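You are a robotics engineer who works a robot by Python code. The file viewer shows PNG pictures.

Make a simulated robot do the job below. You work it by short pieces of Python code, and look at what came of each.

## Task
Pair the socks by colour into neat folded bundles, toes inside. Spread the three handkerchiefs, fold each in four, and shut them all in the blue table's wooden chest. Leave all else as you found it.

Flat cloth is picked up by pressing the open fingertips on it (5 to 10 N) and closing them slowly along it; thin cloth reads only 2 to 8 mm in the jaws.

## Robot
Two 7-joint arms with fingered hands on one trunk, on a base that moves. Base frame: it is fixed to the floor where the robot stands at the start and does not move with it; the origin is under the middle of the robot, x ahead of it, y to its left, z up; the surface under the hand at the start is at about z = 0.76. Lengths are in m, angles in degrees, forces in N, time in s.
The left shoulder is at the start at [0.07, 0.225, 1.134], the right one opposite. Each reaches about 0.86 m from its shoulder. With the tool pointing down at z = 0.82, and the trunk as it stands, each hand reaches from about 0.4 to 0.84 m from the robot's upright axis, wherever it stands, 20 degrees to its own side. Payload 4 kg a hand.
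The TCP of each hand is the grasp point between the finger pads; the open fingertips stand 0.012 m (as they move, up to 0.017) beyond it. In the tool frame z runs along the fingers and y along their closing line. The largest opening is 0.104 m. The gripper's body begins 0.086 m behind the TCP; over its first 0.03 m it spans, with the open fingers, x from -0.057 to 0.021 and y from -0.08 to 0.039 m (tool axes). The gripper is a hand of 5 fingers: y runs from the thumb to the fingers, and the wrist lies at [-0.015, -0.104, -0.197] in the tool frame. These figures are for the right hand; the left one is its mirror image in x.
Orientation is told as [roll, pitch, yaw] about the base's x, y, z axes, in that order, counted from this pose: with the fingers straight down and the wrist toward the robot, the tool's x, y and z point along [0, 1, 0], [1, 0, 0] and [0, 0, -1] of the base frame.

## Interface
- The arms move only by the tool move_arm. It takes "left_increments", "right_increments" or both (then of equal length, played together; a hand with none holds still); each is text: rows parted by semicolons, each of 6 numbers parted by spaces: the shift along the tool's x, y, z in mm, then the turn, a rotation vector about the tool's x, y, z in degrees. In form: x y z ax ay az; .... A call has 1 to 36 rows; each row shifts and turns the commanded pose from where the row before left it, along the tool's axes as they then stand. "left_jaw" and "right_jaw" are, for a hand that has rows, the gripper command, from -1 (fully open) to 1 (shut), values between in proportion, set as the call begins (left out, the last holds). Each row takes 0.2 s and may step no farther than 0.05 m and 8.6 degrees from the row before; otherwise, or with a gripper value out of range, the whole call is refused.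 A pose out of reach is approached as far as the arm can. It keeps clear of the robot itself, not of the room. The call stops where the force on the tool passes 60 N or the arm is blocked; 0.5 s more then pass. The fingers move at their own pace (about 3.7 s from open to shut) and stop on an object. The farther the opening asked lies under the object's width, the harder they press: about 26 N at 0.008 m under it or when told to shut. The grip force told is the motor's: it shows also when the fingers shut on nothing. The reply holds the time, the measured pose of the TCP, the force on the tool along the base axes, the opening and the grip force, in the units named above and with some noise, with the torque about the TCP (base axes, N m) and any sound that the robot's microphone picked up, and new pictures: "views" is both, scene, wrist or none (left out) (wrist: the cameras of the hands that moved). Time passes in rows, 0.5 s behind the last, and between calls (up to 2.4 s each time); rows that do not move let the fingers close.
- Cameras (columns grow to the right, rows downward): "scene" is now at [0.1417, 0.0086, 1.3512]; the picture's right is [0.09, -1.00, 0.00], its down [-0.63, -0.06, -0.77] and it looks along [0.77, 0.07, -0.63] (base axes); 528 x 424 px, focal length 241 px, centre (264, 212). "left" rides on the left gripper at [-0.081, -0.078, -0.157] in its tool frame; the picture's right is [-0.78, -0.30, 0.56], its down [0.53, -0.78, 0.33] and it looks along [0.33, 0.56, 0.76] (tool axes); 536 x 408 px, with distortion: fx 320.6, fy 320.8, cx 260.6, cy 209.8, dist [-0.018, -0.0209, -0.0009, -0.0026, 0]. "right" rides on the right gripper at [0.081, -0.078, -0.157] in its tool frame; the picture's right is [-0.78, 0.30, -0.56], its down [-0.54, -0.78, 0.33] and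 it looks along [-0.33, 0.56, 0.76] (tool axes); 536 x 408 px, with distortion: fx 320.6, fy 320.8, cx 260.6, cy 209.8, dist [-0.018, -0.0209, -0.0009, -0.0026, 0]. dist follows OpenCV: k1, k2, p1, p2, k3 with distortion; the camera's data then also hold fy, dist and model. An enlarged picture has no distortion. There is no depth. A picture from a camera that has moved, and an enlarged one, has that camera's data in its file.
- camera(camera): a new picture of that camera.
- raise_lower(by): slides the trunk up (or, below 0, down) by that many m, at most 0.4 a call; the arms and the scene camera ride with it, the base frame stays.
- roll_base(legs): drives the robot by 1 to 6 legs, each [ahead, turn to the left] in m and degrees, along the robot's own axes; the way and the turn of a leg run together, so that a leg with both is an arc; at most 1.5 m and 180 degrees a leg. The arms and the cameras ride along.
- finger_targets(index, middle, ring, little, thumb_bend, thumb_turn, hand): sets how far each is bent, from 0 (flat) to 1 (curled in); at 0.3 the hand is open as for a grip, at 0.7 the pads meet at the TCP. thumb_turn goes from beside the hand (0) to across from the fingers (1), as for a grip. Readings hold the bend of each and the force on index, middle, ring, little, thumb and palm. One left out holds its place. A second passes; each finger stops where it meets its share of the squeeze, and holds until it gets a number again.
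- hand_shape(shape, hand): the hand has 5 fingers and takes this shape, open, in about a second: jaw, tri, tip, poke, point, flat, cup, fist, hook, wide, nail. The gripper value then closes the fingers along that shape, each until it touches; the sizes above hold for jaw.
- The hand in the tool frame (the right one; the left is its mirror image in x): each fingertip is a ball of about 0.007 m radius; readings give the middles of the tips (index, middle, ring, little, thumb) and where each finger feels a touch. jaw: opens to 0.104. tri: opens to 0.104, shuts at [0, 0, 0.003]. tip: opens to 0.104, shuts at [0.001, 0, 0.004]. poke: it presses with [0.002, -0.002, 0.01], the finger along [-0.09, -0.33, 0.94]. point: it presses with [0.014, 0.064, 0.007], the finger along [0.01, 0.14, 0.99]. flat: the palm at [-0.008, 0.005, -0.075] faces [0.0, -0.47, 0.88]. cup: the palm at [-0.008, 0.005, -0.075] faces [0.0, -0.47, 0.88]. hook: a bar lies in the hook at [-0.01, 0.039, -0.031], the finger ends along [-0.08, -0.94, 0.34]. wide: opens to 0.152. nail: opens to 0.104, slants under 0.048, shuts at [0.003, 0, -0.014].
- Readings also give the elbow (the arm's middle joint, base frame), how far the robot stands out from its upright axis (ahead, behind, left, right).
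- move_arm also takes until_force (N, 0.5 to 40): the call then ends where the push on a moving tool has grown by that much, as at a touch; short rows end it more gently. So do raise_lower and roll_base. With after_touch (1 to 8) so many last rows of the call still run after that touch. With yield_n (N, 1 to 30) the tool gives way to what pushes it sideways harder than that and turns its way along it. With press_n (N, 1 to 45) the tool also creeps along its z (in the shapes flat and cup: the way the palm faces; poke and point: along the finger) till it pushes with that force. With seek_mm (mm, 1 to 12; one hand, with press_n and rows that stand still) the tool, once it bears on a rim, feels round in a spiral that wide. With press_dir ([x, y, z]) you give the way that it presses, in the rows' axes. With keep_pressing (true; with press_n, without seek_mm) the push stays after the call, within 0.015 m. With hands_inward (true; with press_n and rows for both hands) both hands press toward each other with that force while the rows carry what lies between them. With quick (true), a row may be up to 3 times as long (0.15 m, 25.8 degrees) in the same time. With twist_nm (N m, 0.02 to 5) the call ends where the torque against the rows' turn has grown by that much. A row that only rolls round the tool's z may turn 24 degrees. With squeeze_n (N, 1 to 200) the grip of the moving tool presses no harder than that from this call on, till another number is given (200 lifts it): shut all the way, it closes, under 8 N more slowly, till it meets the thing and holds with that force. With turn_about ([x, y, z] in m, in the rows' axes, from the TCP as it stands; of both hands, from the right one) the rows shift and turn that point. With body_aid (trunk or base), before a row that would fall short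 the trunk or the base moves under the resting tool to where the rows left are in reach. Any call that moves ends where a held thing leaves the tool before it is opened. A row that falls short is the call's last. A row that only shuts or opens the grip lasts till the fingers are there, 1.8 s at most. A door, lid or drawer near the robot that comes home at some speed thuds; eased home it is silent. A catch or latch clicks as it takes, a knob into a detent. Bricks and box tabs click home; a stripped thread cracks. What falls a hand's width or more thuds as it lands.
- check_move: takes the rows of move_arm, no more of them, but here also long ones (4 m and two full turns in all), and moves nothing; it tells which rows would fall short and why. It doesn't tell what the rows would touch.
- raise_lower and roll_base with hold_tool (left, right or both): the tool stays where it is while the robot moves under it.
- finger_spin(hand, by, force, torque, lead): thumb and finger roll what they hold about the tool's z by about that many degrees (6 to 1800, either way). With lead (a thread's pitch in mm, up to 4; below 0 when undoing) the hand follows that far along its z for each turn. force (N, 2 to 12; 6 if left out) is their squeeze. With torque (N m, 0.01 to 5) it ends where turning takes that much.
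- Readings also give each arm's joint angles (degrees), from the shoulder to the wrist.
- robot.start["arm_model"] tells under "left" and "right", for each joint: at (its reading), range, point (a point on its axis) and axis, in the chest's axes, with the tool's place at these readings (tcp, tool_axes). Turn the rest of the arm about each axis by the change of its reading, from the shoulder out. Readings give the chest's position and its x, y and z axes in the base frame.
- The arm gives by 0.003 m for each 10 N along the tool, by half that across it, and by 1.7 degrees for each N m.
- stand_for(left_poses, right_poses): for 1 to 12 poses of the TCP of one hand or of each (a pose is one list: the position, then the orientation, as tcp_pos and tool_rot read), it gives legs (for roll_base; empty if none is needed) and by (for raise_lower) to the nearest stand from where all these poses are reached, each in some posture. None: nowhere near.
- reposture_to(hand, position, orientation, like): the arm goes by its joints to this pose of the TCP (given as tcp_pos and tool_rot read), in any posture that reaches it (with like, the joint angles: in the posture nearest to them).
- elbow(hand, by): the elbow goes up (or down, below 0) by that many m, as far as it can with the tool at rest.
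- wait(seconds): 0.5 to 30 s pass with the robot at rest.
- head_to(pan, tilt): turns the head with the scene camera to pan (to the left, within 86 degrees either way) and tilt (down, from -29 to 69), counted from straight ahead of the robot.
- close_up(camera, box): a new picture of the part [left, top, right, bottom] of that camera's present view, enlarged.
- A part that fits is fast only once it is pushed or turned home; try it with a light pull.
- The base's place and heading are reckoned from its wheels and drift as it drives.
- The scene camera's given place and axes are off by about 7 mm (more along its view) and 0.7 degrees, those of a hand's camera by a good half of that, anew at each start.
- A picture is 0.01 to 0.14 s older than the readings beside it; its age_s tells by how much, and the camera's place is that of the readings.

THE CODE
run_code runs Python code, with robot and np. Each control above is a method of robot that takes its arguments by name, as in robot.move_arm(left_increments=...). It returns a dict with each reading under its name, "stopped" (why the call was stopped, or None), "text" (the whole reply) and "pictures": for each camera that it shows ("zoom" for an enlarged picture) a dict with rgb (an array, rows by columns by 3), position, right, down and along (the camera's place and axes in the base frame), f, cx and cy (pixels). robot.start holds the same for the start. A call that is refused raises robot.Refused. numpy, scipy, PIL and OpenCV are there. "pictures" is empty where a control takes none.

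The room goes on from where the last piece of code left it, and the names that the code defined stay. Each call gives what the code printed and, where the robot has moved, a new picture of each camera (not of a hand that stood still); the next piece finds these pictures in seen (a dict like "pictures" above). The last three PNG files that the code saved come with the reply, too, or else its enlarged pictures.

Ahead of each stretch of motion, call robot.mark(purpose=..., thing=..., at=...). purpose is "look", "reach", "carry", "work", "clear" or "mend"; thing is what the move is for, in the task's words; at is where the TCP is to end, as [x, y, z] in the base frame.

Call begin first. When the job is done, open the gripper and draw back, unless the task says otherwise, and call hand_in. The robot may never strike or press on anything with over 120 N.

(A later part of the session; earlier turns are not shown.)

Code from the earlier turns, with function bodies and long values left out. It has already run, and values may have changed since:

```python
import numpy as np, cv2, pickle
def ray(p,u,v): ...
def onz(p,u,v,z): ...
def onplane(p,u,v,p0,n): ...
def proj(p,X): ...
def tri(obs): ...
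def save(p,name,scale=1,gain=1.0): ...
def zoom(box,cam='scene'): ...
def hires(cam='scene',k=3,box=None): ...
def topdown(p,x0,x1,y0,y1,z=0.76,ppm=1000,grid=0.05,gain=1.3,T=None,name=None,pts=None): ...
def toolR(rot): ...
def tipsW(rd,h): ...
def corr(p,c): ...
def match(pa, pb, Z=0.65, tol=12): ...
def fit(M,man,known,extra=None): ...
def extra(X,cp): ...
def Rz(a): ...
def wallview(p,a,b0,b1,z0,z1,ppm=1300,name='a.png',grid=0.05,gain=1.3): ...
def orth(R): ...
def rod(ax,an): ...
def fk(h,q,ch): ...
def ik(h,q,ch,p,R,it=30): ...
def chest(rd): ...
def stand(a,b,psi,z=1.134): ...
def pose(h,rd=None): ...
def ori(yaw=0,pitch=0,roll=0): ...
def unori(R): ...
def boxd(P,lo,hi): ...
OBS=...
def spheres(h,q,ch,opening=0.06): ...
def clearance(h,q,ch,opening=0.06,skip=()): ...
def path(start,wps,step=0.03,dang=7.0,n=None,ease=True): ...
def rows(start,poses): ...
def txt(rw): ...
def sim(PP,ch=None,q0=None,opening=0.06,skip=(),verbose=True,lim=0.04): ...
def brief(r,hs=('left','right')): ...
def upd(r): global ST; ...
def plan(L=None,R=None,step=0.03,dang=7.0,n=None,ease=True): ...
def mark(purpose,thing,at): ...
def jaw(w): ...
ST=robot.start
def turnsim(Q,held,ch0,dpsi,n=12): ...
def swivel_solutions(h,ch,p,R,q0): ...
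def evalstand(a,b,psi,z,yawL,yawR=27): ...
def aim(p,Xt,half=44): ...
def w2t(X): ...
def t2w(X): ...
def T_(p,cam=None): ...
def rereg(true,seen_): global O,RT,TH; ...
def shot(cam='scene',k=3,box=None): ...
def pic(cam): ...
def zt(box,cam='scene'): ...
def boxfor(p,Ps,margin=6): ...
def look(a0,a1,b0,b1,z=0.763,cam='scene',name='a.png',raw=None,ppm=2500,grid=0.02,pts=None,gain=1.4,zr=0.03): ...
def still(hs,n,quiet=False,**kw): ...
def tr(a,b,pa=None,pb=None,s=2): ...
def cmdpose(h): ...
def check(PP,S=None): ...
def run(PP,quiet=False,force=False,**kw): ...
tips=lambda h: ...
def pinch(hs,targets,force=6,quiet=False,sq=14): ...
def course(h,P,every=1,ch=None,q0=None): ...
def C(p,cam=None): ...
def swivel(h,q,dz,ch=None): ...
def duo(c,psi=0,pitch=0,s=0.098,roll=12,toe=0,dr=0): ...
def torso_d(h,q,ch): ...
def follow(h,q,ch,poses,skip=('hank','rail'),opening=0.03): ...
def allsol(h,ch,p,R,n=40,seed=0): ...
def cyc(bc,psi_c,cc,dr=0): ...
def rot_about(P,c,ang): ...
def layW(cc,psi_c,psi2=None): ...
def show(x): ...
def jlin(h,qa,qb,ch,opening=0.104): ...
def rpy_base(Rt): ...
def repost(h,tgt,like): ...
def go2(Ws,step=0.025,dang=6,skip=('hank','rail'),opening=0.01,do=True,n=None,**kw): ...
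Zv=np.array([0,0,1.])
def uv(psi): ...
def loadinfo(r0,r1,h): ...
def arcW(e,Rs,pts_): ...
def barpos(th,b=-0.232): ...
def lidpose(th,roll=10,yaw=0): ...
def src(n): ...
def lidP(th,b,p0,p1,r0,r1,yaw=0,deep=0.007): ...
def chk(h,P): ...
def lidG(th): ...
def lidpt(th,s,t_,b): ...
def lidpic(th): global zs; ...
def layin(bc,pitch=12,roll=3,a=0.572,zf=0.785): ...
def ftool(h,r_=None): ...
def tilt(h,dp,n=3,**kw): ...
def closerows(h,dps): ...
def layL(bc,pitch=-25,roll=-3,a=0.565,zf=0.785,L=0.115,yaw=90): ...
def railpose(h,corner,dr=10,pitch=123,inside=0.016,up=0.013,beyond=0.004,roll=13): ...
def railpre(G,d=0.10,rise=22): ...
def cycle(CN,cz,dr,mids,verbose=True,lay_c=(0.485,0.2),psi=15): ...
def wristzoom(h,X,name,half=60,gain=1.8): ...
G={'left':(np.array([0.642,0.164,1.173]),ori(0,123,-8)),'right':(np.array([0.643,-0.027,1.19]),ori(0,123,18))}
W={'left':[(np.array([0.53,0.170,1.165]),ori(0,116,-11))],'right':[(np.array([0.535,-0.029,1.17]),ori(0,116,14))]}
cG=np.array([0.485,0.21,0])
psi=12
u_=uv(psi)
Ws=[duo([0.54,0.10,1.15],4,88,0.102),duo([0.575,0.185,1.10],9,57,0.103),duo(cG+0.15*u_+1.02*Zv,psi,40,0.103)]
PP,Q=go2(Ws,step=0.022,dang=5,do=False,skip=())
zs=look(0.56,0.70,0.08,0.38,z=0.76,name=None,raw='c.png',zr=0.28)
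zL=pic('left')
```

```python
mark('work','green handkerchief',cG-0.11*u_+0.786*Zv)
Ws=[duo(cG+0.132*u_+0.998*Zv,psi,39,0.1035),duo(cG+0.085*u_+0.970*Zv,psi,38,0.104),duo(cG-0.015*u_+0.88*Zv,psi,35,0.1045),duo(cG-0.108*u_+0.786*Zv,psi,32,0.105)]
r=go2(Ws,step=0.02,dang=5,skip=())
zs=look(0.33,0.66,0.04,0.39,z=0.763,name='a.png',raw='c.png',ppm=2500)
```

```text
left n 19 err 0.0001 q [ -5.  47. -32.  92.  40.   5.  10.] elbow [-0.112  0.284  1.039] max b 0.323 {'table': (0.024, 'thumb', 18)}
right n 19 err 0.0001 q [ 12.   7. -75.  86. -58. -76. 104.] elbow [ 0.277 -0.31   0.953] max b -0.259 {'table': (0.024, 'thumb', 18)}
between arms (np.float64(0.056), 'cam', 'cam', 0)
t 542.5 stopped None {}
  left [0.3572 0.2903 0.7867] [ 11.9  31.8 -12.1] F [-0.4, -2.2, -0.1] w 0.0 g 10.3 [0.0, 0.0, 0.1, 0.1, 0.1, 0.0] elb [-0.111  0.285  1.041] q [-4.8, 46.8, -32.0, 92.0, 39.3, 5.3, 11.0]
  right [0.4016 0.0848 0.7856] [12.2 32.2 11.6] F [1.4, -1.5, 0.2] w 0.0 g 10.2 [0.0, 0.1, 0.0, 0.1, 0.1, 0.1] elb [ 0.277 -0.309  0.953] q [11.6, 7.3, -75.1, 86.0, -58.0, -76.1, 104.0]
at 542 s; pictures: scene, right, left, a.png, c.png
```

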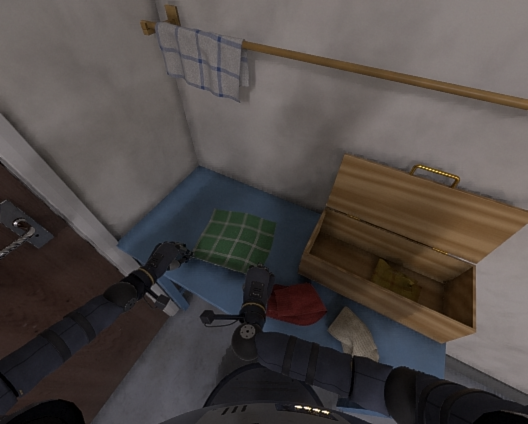

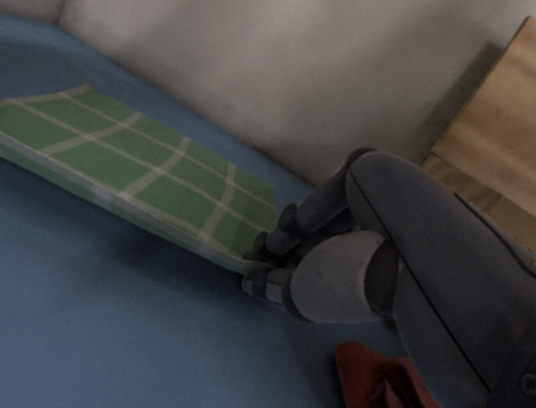

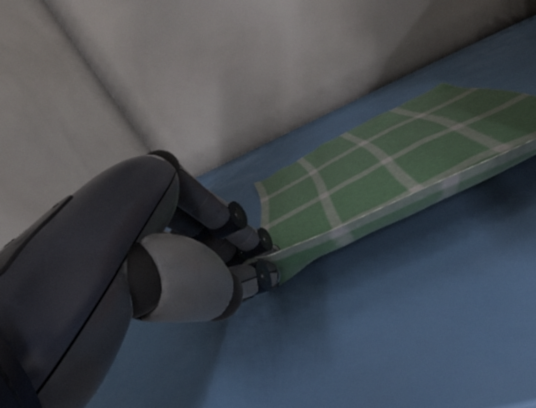

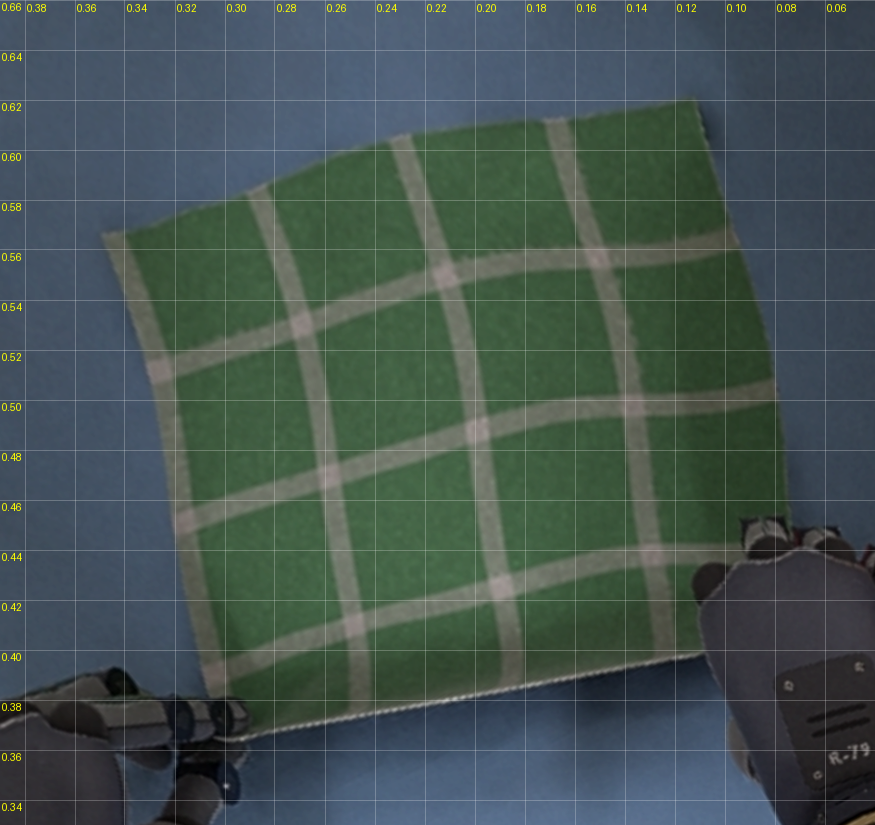

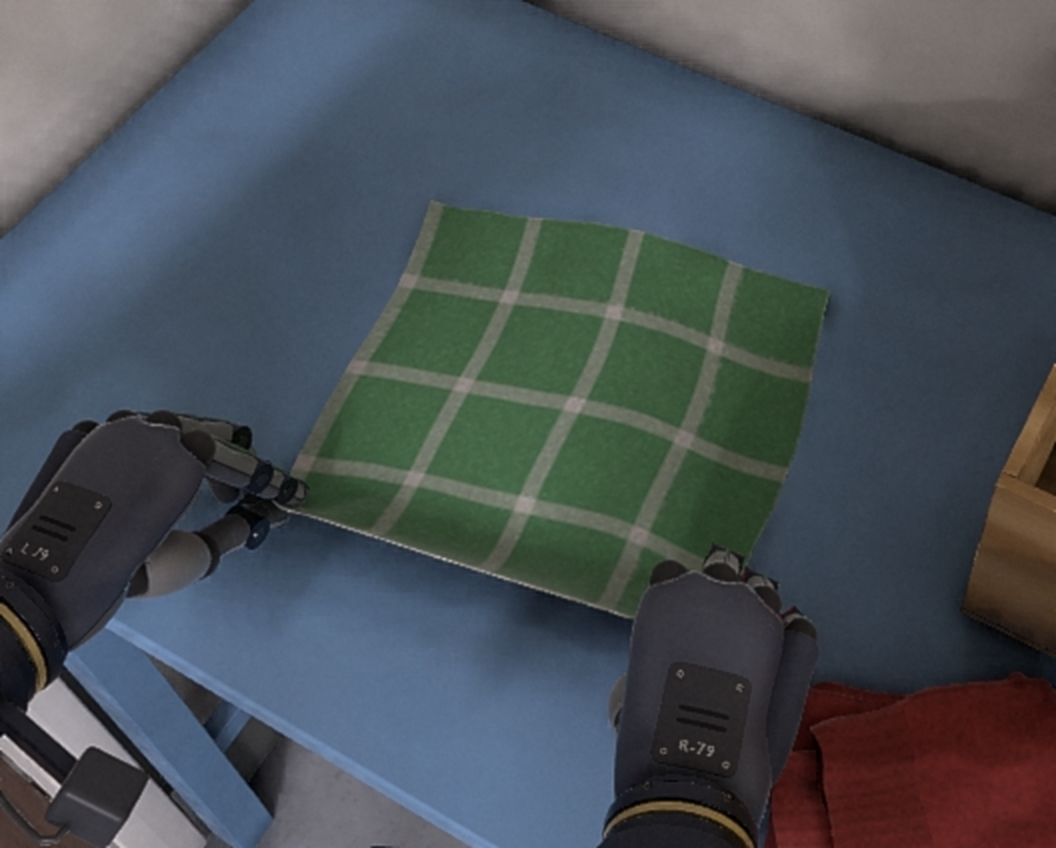

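```python
mark('clear','green handkerchief',cG-0.13*u_+0.80*Zv)
PP={}
for h in('left','right'):
    p_,R_=cmdpose(h); dv=-u_ if h=='left' else np.array([-1,0.03,0])
    PP[h]=[(p_+dv*d+Zv*z,R_) for d,z in[(0.001,0.001),(0.004,0.002),(0.01,0.002),(0.018,0.002),(0.027,0.003),(0.034,0.008)]]
    tgt=duo(cG-0.09*u_+0.85*Zv,psi,14,0.1,7)[h]
    PP[h]+=path(PP[h][-1],[(PP[h][-1][0]+0.035*Zv+0.005*u_,ori(psi,26,-10 if h=='left' else 10)),tgt],0.022,6)[:]
n=max(len(p) for p in PP.values())
for h in PP: PP[h]+=[PP[h][-1]]*(n-len(PP[h]))
sim(PP,opening=0.022)
r=run(PP,left_jaw=jaw(0.022),right_jaw=jaw(0.022))
zs=look(0.33,0.66,0.04,0.39,z=0.763,name='a.png',raw='c.png',ppm=2500)
```

```text
left n 11 err 0.0002 q [ -2.  40. -17. 108.  35. -41.  12.] elbow [-0.086  0.268  1.017] max b 0.285 {'table': (0.025, 'thumb', 0)}
right n 11 err 0.0001 q [ 15.   4. -62. 100. -33. -86.  77.] elbow [ 0.287 -0.281  0.958] max b -0.281 {'table': (0.023, 'thumb', 0)}
between arms (np.float64(0.019), 'cam', 'cam', 10)
t 545.7 stopped None {}
  left [0.3758 0.289  0.8502] [12.2 13.9 -7. ] F [-0.5, -0.1, -0.6] w 0.0224 g 0.2 [0.1, 0.1, 0.1, 0.1, 0.1, 0.0] elb [-0.086  0.272  1.02 ] q [-1.2, 40.6, -17.8, 108.2, 34.3, -40.4, 13.2]
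  right [0.4188 0.0933 0.8497] [12.2 14.2  7. ] F [-0.7, -0.8, -0.2] w 0.0217 g 0.1 [0.1, 0.0, 0.0, 0.0, 0.0, 0.0] elb [ 0.291 -0.282  0.959] q [15.4, 4.1, -62.8, 100.3, -32.9, -85.7, 77.8]
at 546 s; pictures: scene, right, left, a.png, c.png
```

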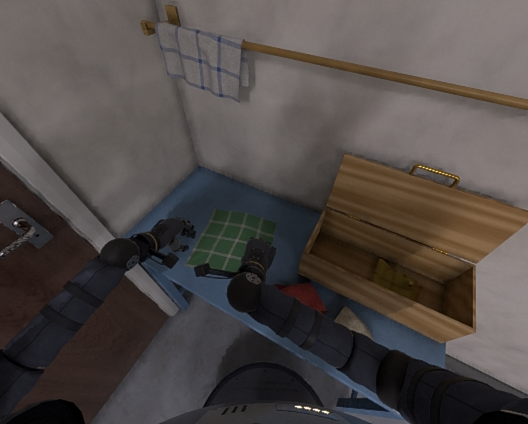

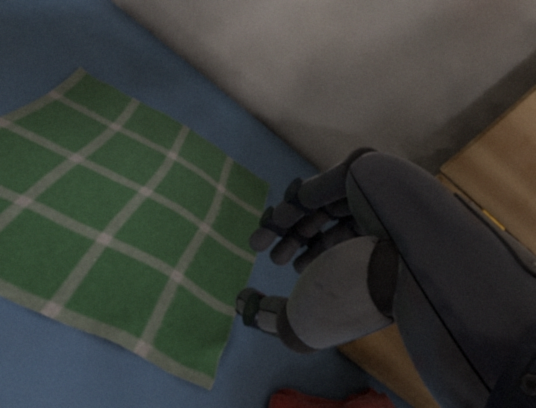

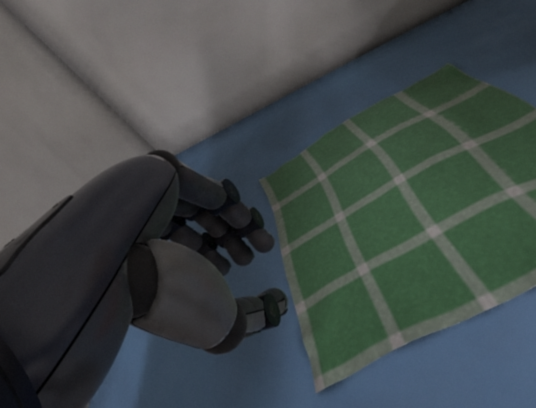

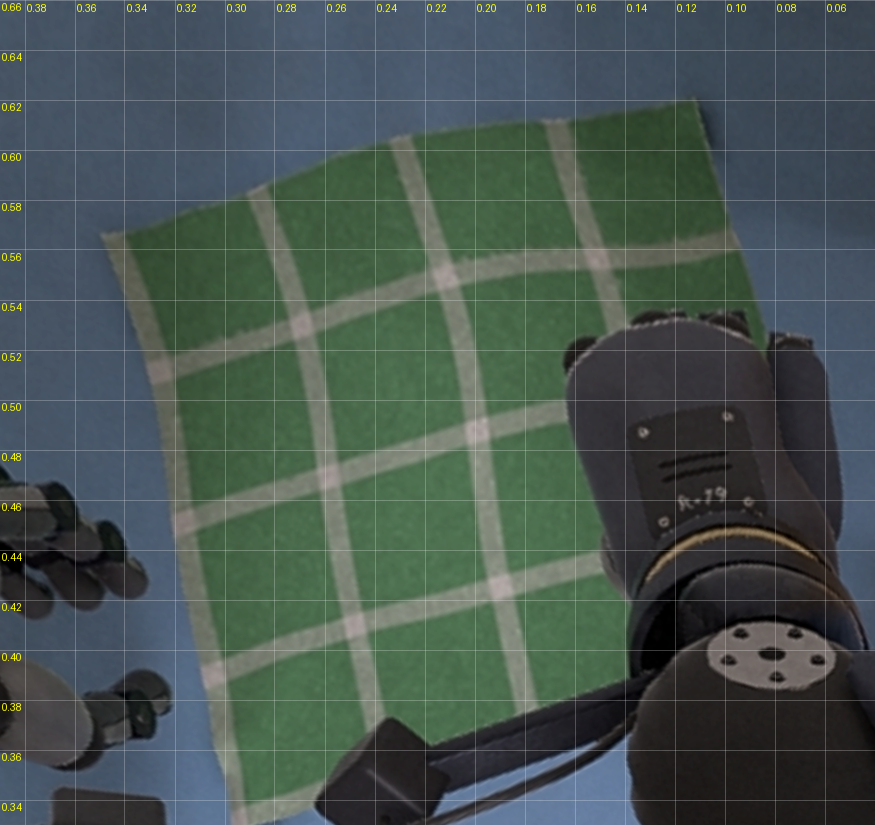

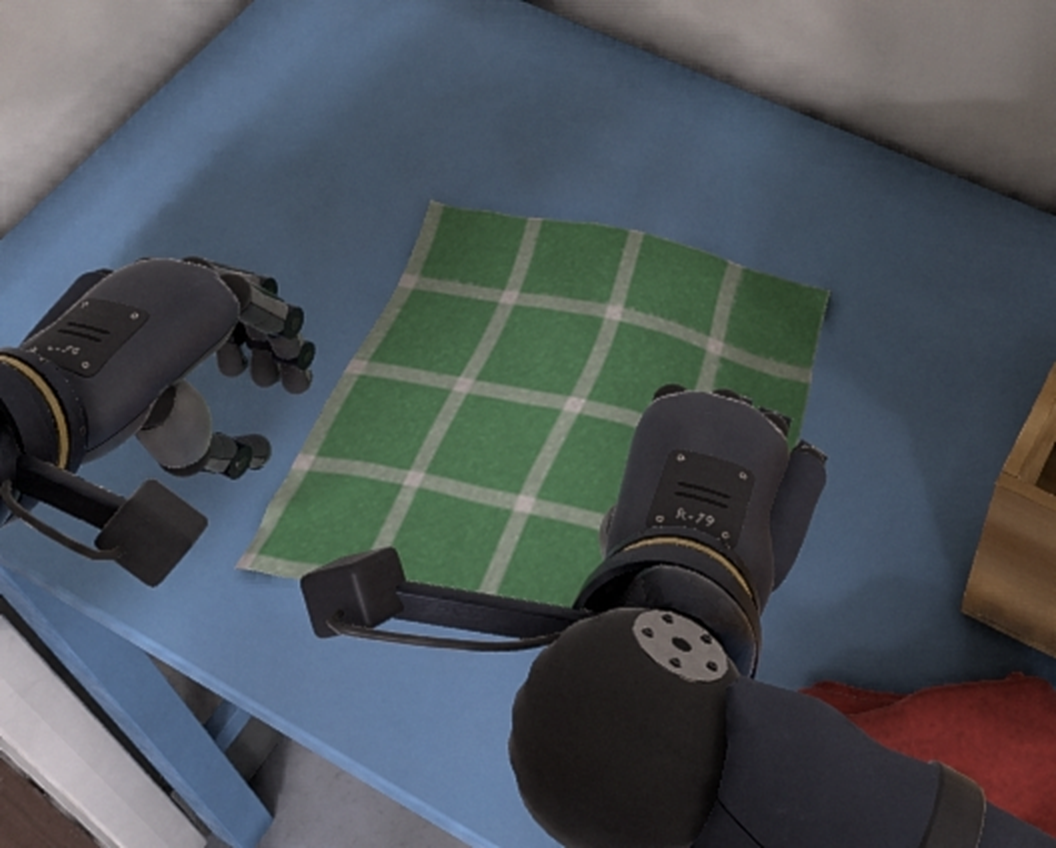

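```python
zL=pic('left'); zR=pic('right')
topdown(zL,0.32,0.62,0.16,0.38,z=0.763,name='a.png',ppm=3000,grid=0.02,gain=1.5)
topdown(zR,0.34,0.64,0.03,0.25,z=0.763,name='b.png',ppm=3000,grid=0.02,gain=1.5)
```

```text
at 546 s; pictures: a.png, b.png
```

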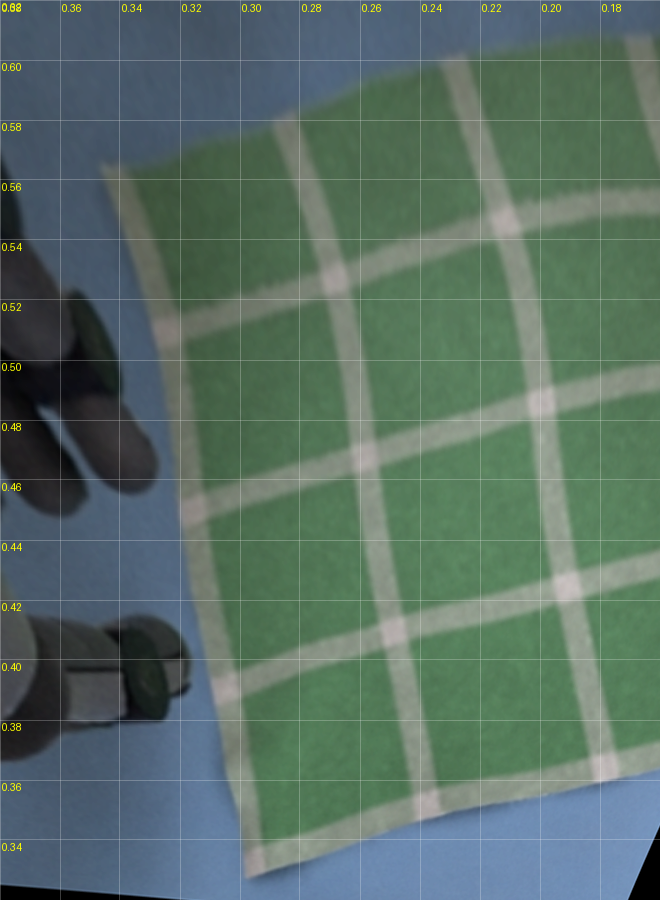

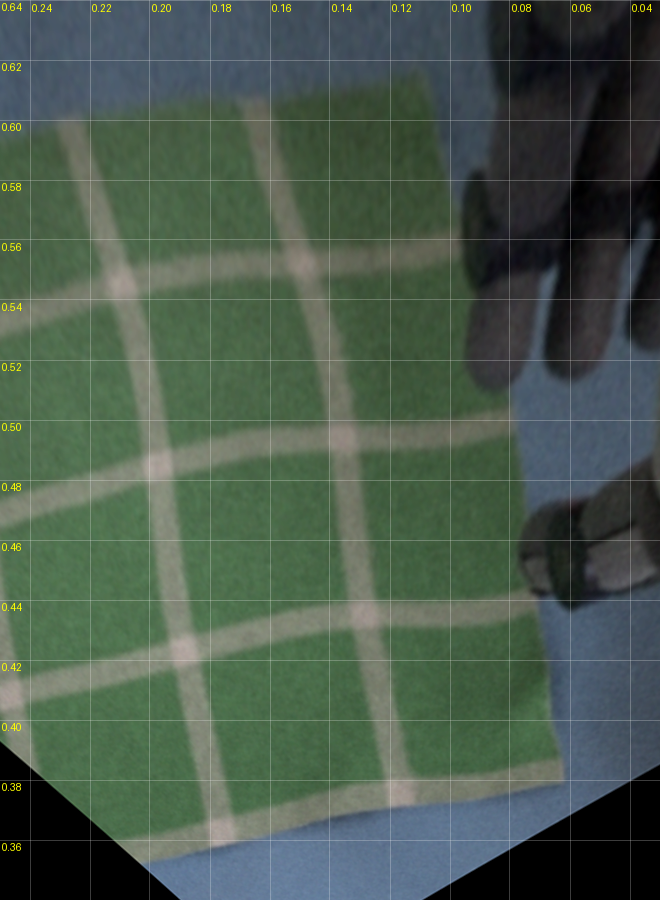

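```python
RG={'left':(np.array([0.4515,0.297,0.777]),ori(11-4,0.8,-3.5)),'right':(np.array([0.4918,0.1025,0.776]),ori(11+4,0.7,3.5))}
W={h:[(RG[h][0]-0.02*u_+0.04*Zv,ori(11+(-3 if h=='left' else 3),5,-5 if h=='left' else 5)),(RG[h][0]+0.012*Zv,RG[h][1]),RG[h]] for h in RG}
PP=plan(L=W['left'],R=W['right'],step=0.016)
sim(PP,opening=0.054)
mark('reach','green handkerchief',(RG['left'][0]+RG['right'][0])/2)
r=run(PP,left_jaw=jaw(0.054),right_jaw=jaw(0.054),quiet=True)
for h in RG: ftool(h)
zL=pic('left'); zR=pic('right')
topdown(zL,0.39,0.52,0.22,0.35,z=0.763,name='a.png',ppm=5000,grid=0.01,gain=1.5,pts=tips('left')+[pose('left')[0]])
topdown(zR,0.43,0.56,0.05,0.18,z=0.763,name='b.png',ppm=5000,grid=0.01,gain=1.5,pts=tips('right')+[pose('right')[0]])
```

```text
left n 8 err 0.0001 q [ 21.  30. -32.  80.  38. -48.   2.] elbow [0.036 0.271 1.009] max b 0.281 {'table': (0.034, 'thumb', 7)}
right n 8 err 0.0001 q [ 24.   3. -54.  80. -13. -74.  69.] elbow [ 0.329 -0.255  0.977] max b -0.255 {'table': (0.033, 'thumb', 7)}
between arms (np.float64(0.009), 'cam', 'cam', 7)
left [0.4521 0.2965 0.7776] [ 6.6  1.2 -3.4] Ft [ 1.1 -0.5 -0.6] Mt [-0.07 -0.16  0.17] tip z [ 4.6  3.6  6.9 17.1  3.2]
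right [0.4917 0.1024 0.7756] [14.7  0.5  3.7] Ft [-0.9  0.  -1.1] Mt [ 0.02  0.13 -0.29] tip z [ 2.7  1.4  4.1 15.5  2.5]
at 548 s; pictures: scene, right, left, a.png, b.png
```

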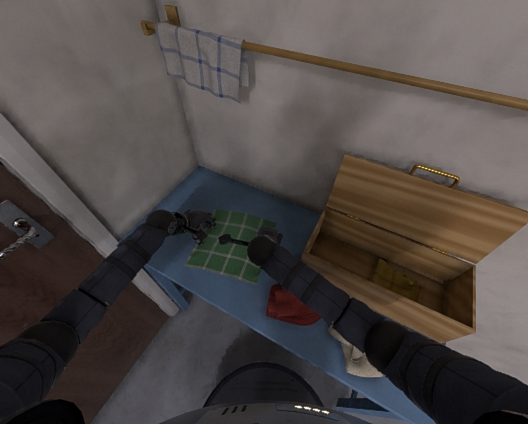

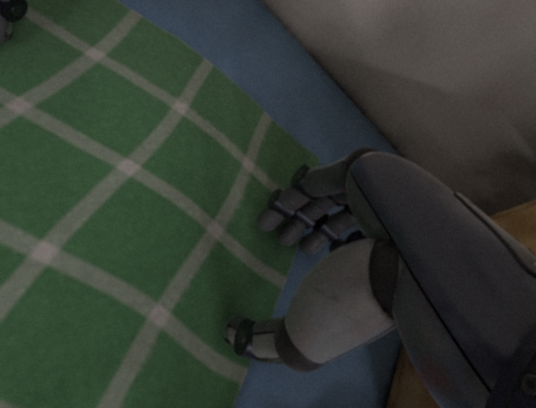

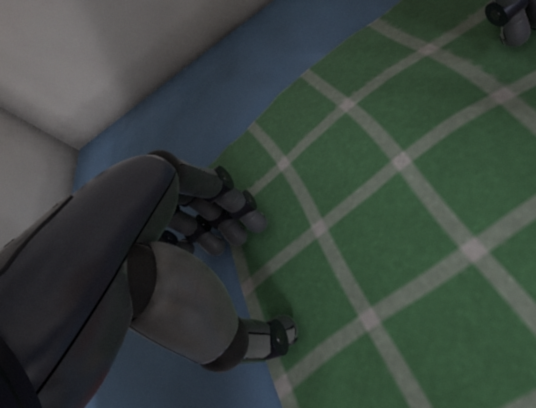

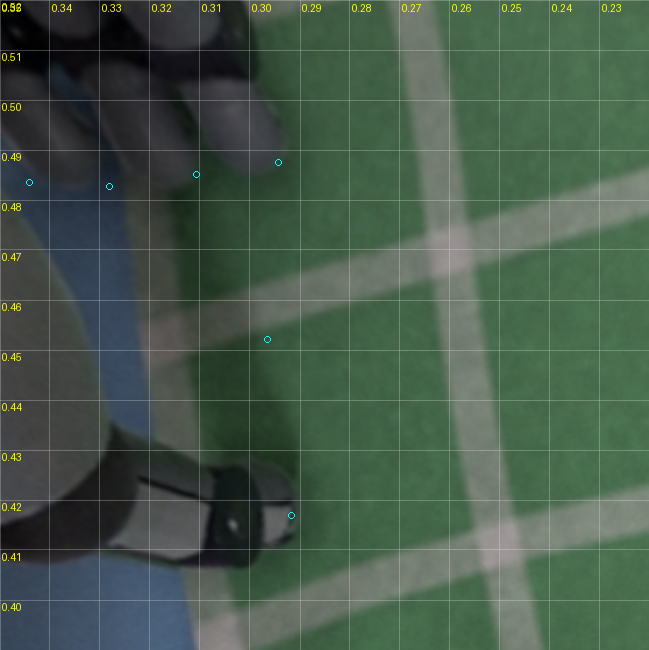

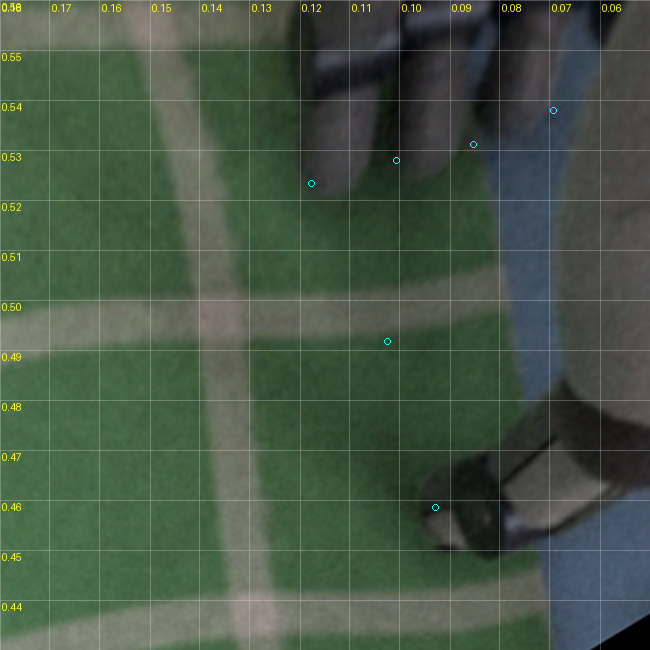

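```python
mark('work','green handkerchief',[0.472,0.2,0.772])
W={h:[(RG[h][0]+0.0015*u_-0.003*Zv,RG[h][1])] for h in RG}
run({h:W[h]*1 for h in W},quiet=True)
for h in RG: ftool(h)
r=still(['left','right'],5,press_n=10,quiet=True)
for h in RG: ftool(h)
```

```text
left [0.4529 0.2972 0.7743] [ 7.1  0.7 -3.6] Ft [ 0.9 -1.6 -1.1] Mt [-0.13 -0.1   0.1 ] tip z [ 1.  -0.   3.2 13.3  0.2]
right [0.4933 0.1022 0.7736] [15.2  0.5  3.7] Ft [-1.1 -2.1 -0.7] Mt [-0.27  0.1  -0.31] tip z [ 0.7 -0.6  2.1 13.5  0.5]
left [0.4543 0.2966 0.7723] [ 7.1  0.9 -3.4] Ft [  0.6  -1.7 -10. ] Mt [-0.05  0.06  0.05] tip z [-0.9 -2.   1.4 11.6 -1.8]
right [0.4932 0.1033 0.7712] [15.2  0.8  3.9] Ft [ -2.   -1.8 -11.1] Mt [-0.1  -0.03 -0.19] tip z [-1.5 -2.9 -0.2 11.1 -2.1]
at 551 s; pictures: scene, right, left
```

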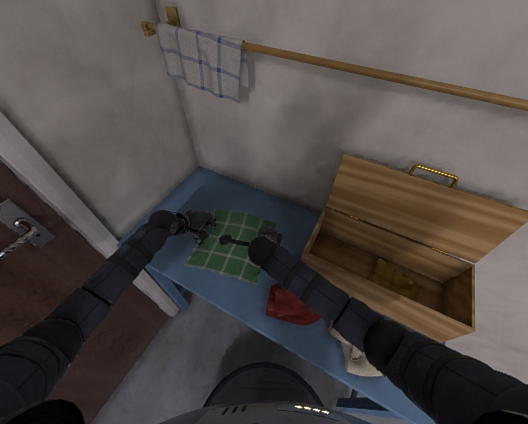

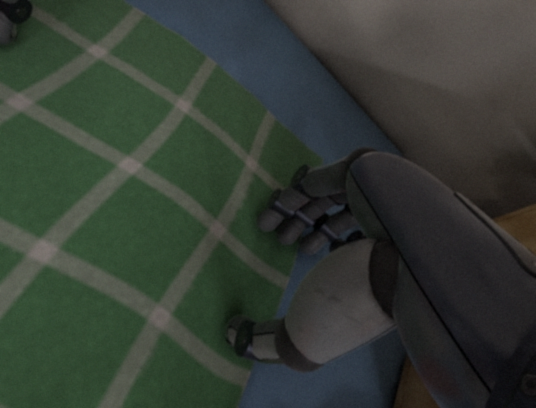

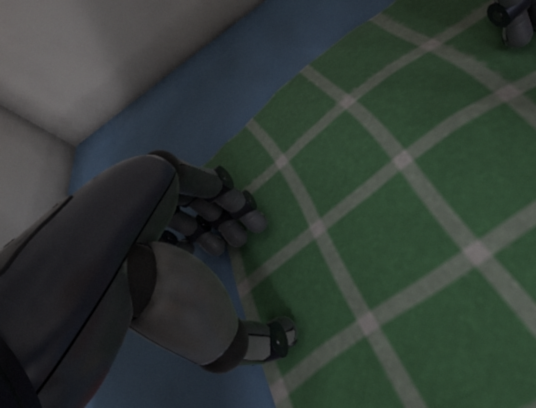

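```python
dps=[0.0,0.0,0.03,0.05,0.05,0.08,0.08,0.08,0.08,0,0]
r=upd(robot.move_arm(left_increments=closerows('left',dps),right_increments=closerows('right',dps),press_n=10,left_jaw=1,right_jaw=1,squeeze_n=14)); brief(r)
zs=look(0.33,0.66,0.04,0.39,z=0.763,name='c.png',ppm=2500)
zL=wristzoom('left',pose('left')[0],'a.png',130,1.8); zR=wristzoom('right',pose('right')[0],'b.png',130,1.8)
```

```text
t 555.8 stopped None {'left_mean force': [-0.95, -0.51, 11.17], 'right_mean force': [-1.01, -1.62, 9.74]}
  left [0.4538 0.2962 0.7713] [ 7.1  1.2 -3.5] F [-0.9, -0.6, 11.2] w 0.0 g 13.6 [0.0, 0.0, 0.0, 0.0, 0.1, 0.0] elb [0.04  0.268 1.008] q [21.6, 28.6, -32.1, 78.5, 38.0, -46.8, 1.2]
  right [0.4918 0.1043 0.7713] [15.4  1.   3.9] F [-0.9, -1.2, 8.7] w 0.0 g 14.3 [0.0, 0.0, 0.1, 0.1, 0.0, 0.0] elb [ 0.328 -0.253  0.977] q [23.6, 2.2, -53.6, 78.3, -13.3, -71.8, 69.5]
at 556 s; pictures: scene, right, left, c.png, a.png, b.png
```

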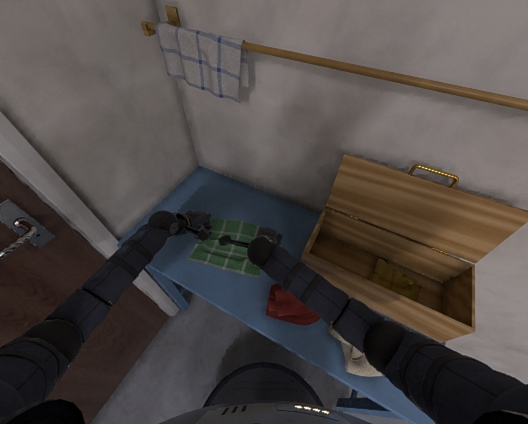

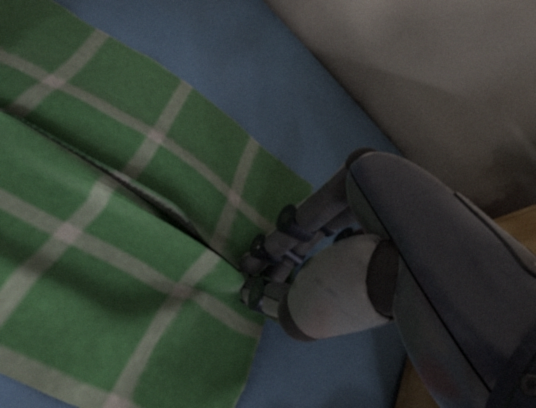

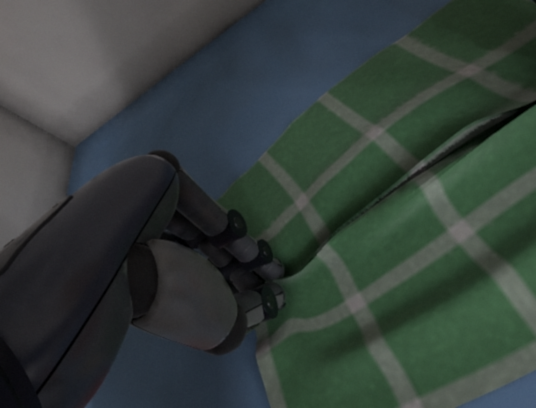

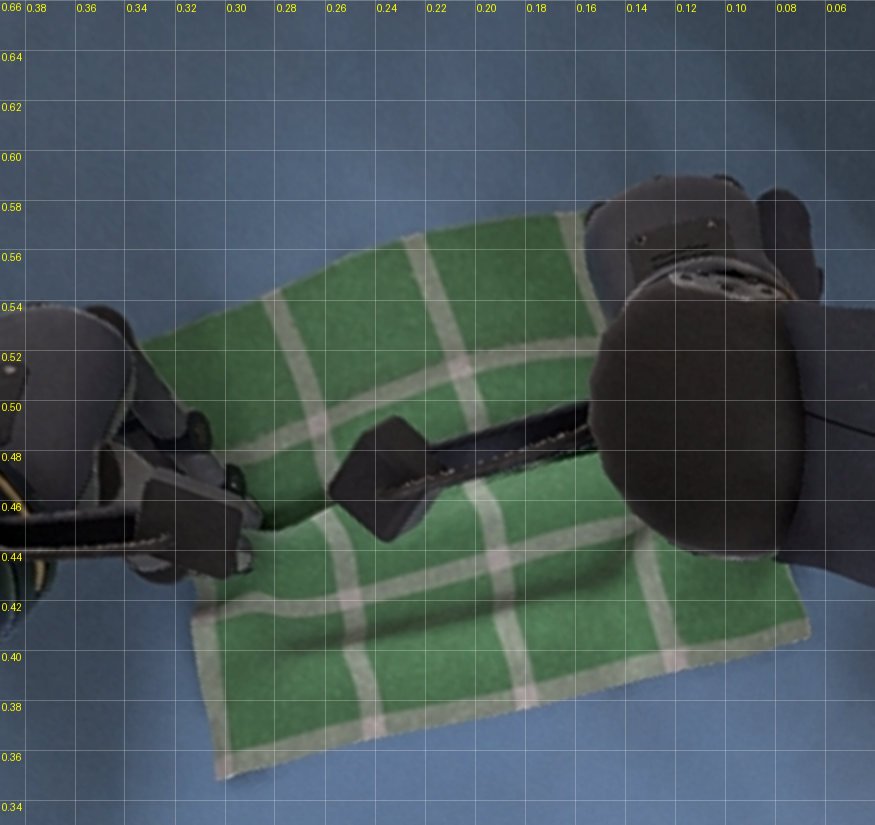

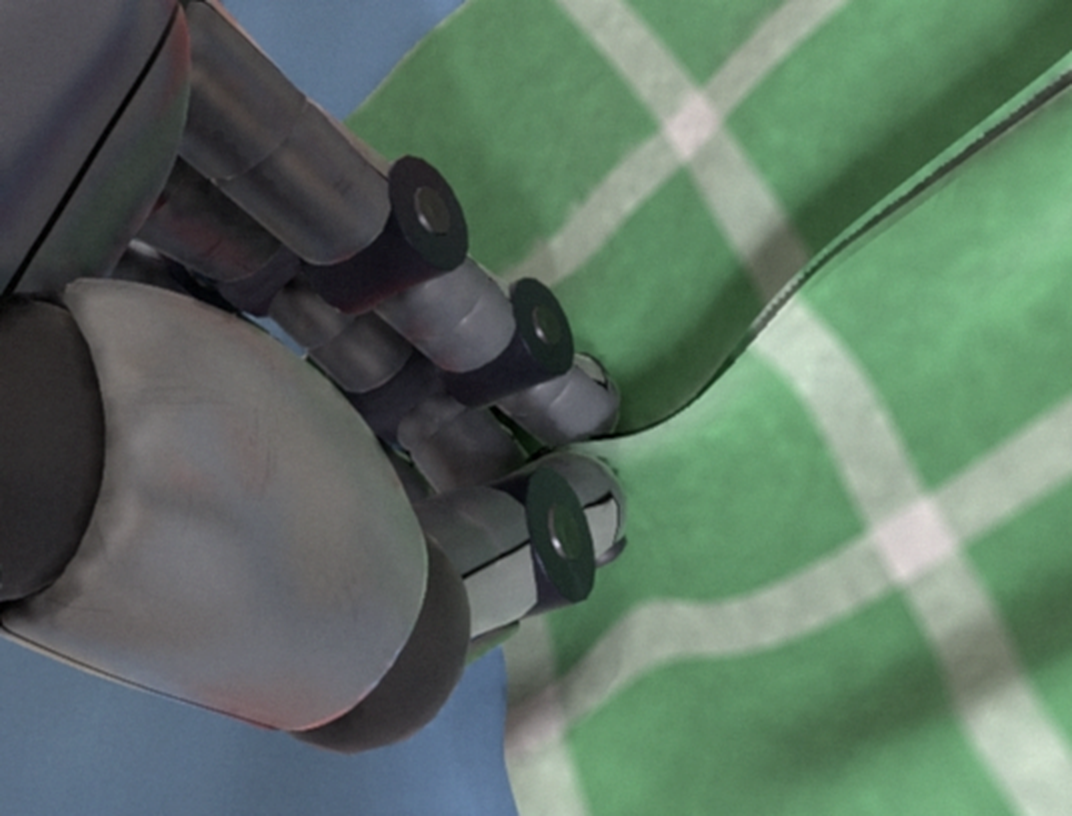

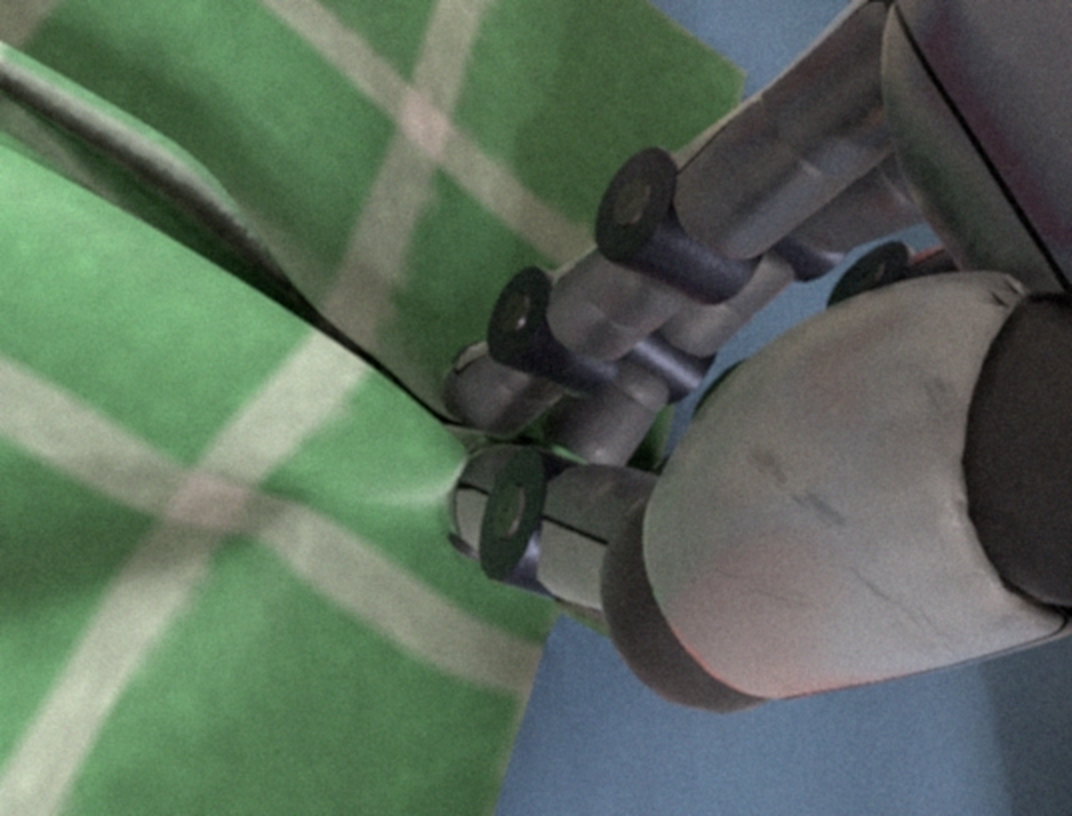

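```python
PP={h:[(pose(h)[0]+z*Zv,pose(h)[1]) for z in(0.003,0.01,0.02,0.032,0.045)] for h in RG}
r=run(PP)
zs=look(0.33,0.66,0.04,0.39,z=0.763,name=None,raw='c.png',ppm=2500)
zL=pic('left'); zR=pic('right'); save(zL,'a.png',2,1.7); save(zR,'b.png',2,1.7)
```

```text
t 557.3 stopped None {}
  left [0.4541 0.2968 0.8161] [ 7.1  0.9 -3.5] F [-0.6, -0.3, -1.3] w 0.0 g 13.9 [0.1, 0.0, 0.0, 0.0, 0.1, 0.0] elb [0.035 0.28  1.016] q [22.4, 31.2, -30.7, 86.5, 37.9, -53.9, 4.8]
  right [0.4919 0.1045 0.8166] [15.3  0.8  3.6] F [-0.5, 0.0, -1.4] w 0.0 g 13.9 [0.1, 0.1, 0.0, 0.0, 0.0, 0.0] elb [ 0.333 -0.253  0.98 ] q [24.4, 2.5, -52.0, 86.1, -11.9, -79.7, 65.8]
at 557 s; pictures: scene, right, left, c.png, a.png, b.png
```

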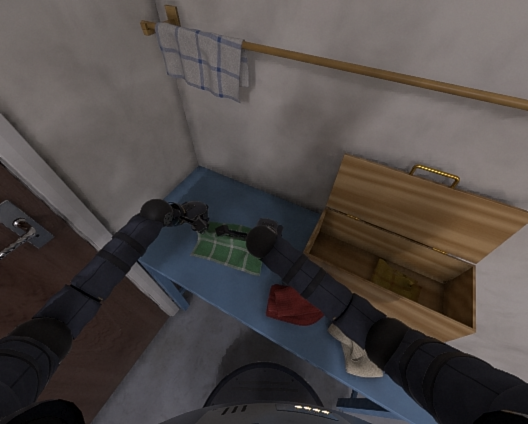

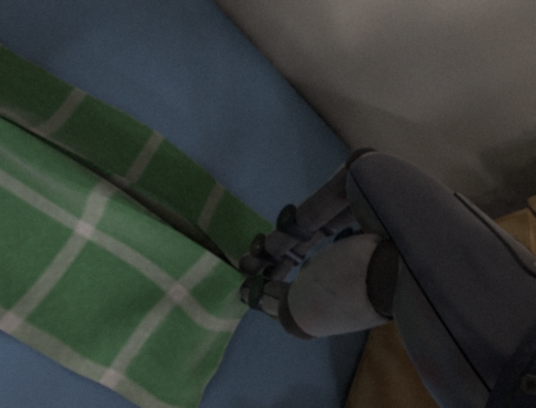

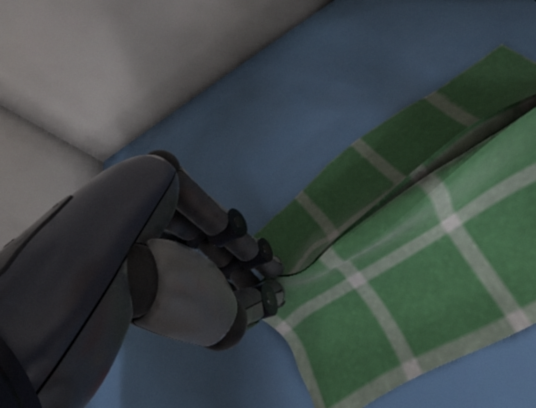

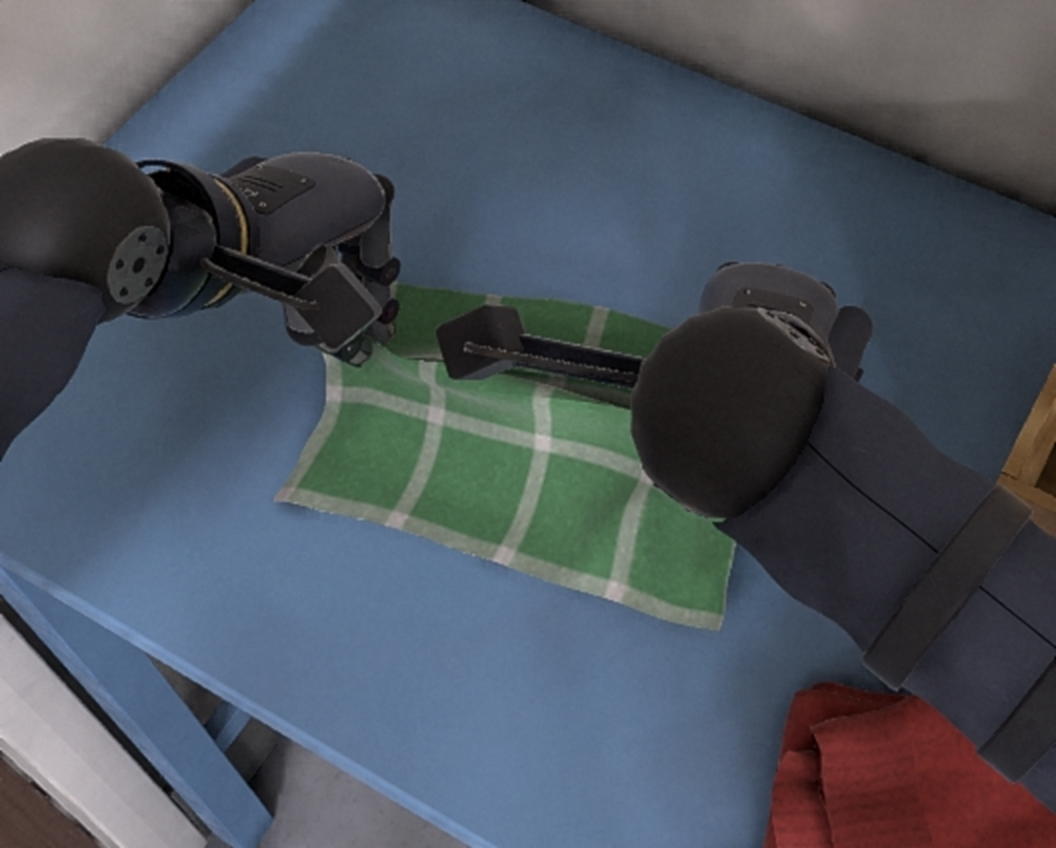

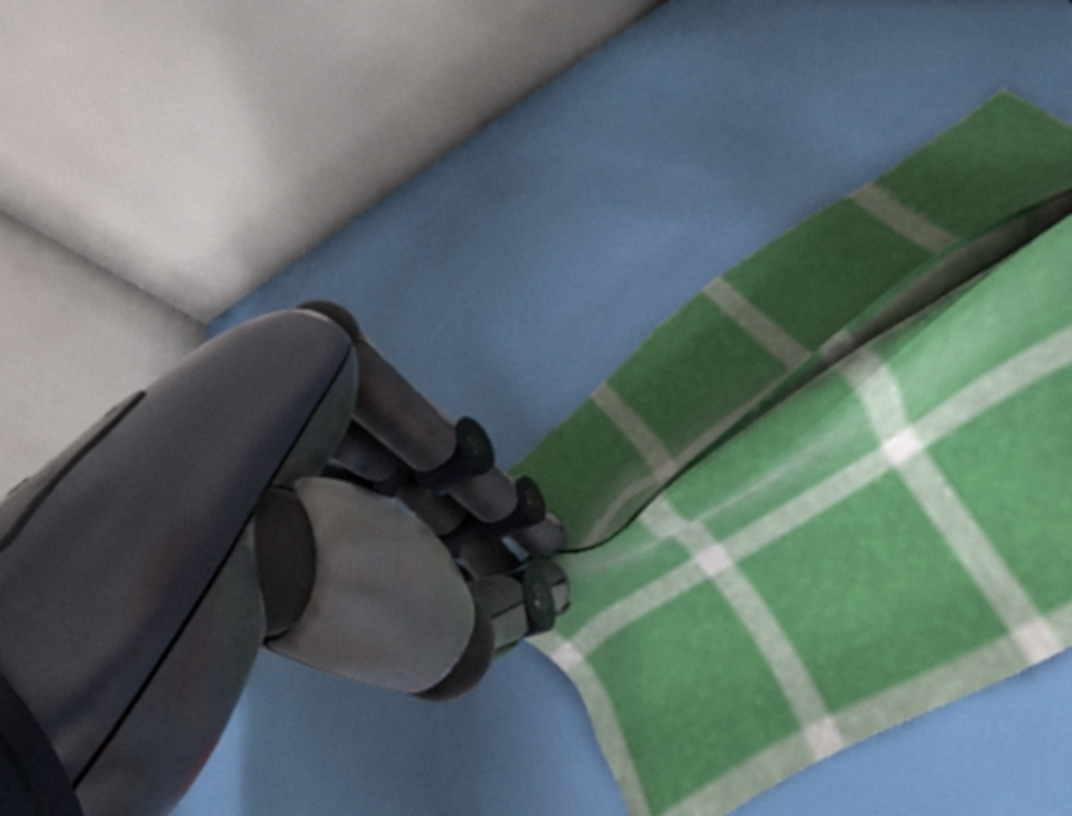

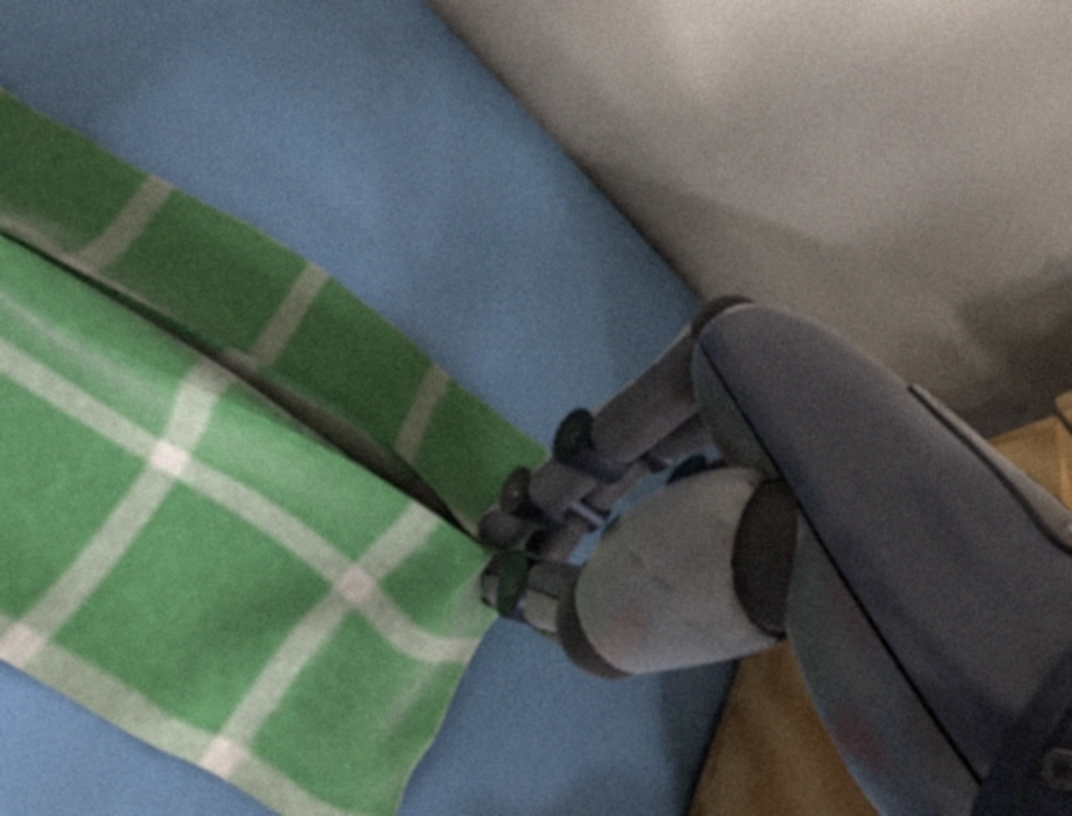

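```python
nn_=uv(psi+90)
W={'left':[(np.array([0.4541,0.2968,0.90])+0.025*u_+0.0015*nn_,ori(8,10,-5))],'right':[(np.array([0.4919,0.1045,0.90])+0.025*u_-0.0015*nn_,ori(15,10,5))]}
W={h:[(pose(h)[0]+0.045*Zv+0.004*u_,W[h][0][1])]+W[h] for h in W}
PP=plan(L=W['left'],R=W['right'],step=0.015); sim(PP,opening=0.0)
r=run(PP)
zs=look(0.42,0.56,0.06,0.36,z=0.763,name=None,raw='c.png',zr=0.15)
zL=pic('left'); zR=pic('right'); save(zL,'a.png',2,1.7); save(zR,'b.png',2,1.7)
```

```text
left n 7 err 0.0001 q [ 24.  34. -27.  95.  40. -54.   8.] elbow [0.032 0.294 1.027] max b 0.294 {}
right n 7 err 0.0001 q [ 27.   4. -52.  96. -16. -85.  64.] elbow [ 0.351 -0.254  0.988] max b -0.254 {}
between arms (np.float64(0.009), 'cam', 'cam', 0)
t 559.2 stopped None {}
  left [0.4777 0.3032 0.9002] [ 8.2  9.9 -5.4] F [-2.2, 0.0, -4.3] w 0.0 g 14.1 [0.0, 0.0, 0.0, 0.0, 0.0, 0.1] elb [0.032 0.293 1.027] q [23.8, 33.6, -26.4, 95.1, 39.7, -54.6, 7.9]
  right [0.5169 0.1081 0.8999] [14.8 10.1  4.6] F [-0.9, -2.4, -1.5] w 0.0 g 13.4 [0.0, 0.1, 0.0, 0.0, 0.0, 0.1] elb [ 0.351 -0.252  0.988] q [27.5, 3.8, -51.8, 96.1, -16.3, -85.4, 64.3]
at 561 s; pictures: scene, right, left, c.png, a.png, b.png
```

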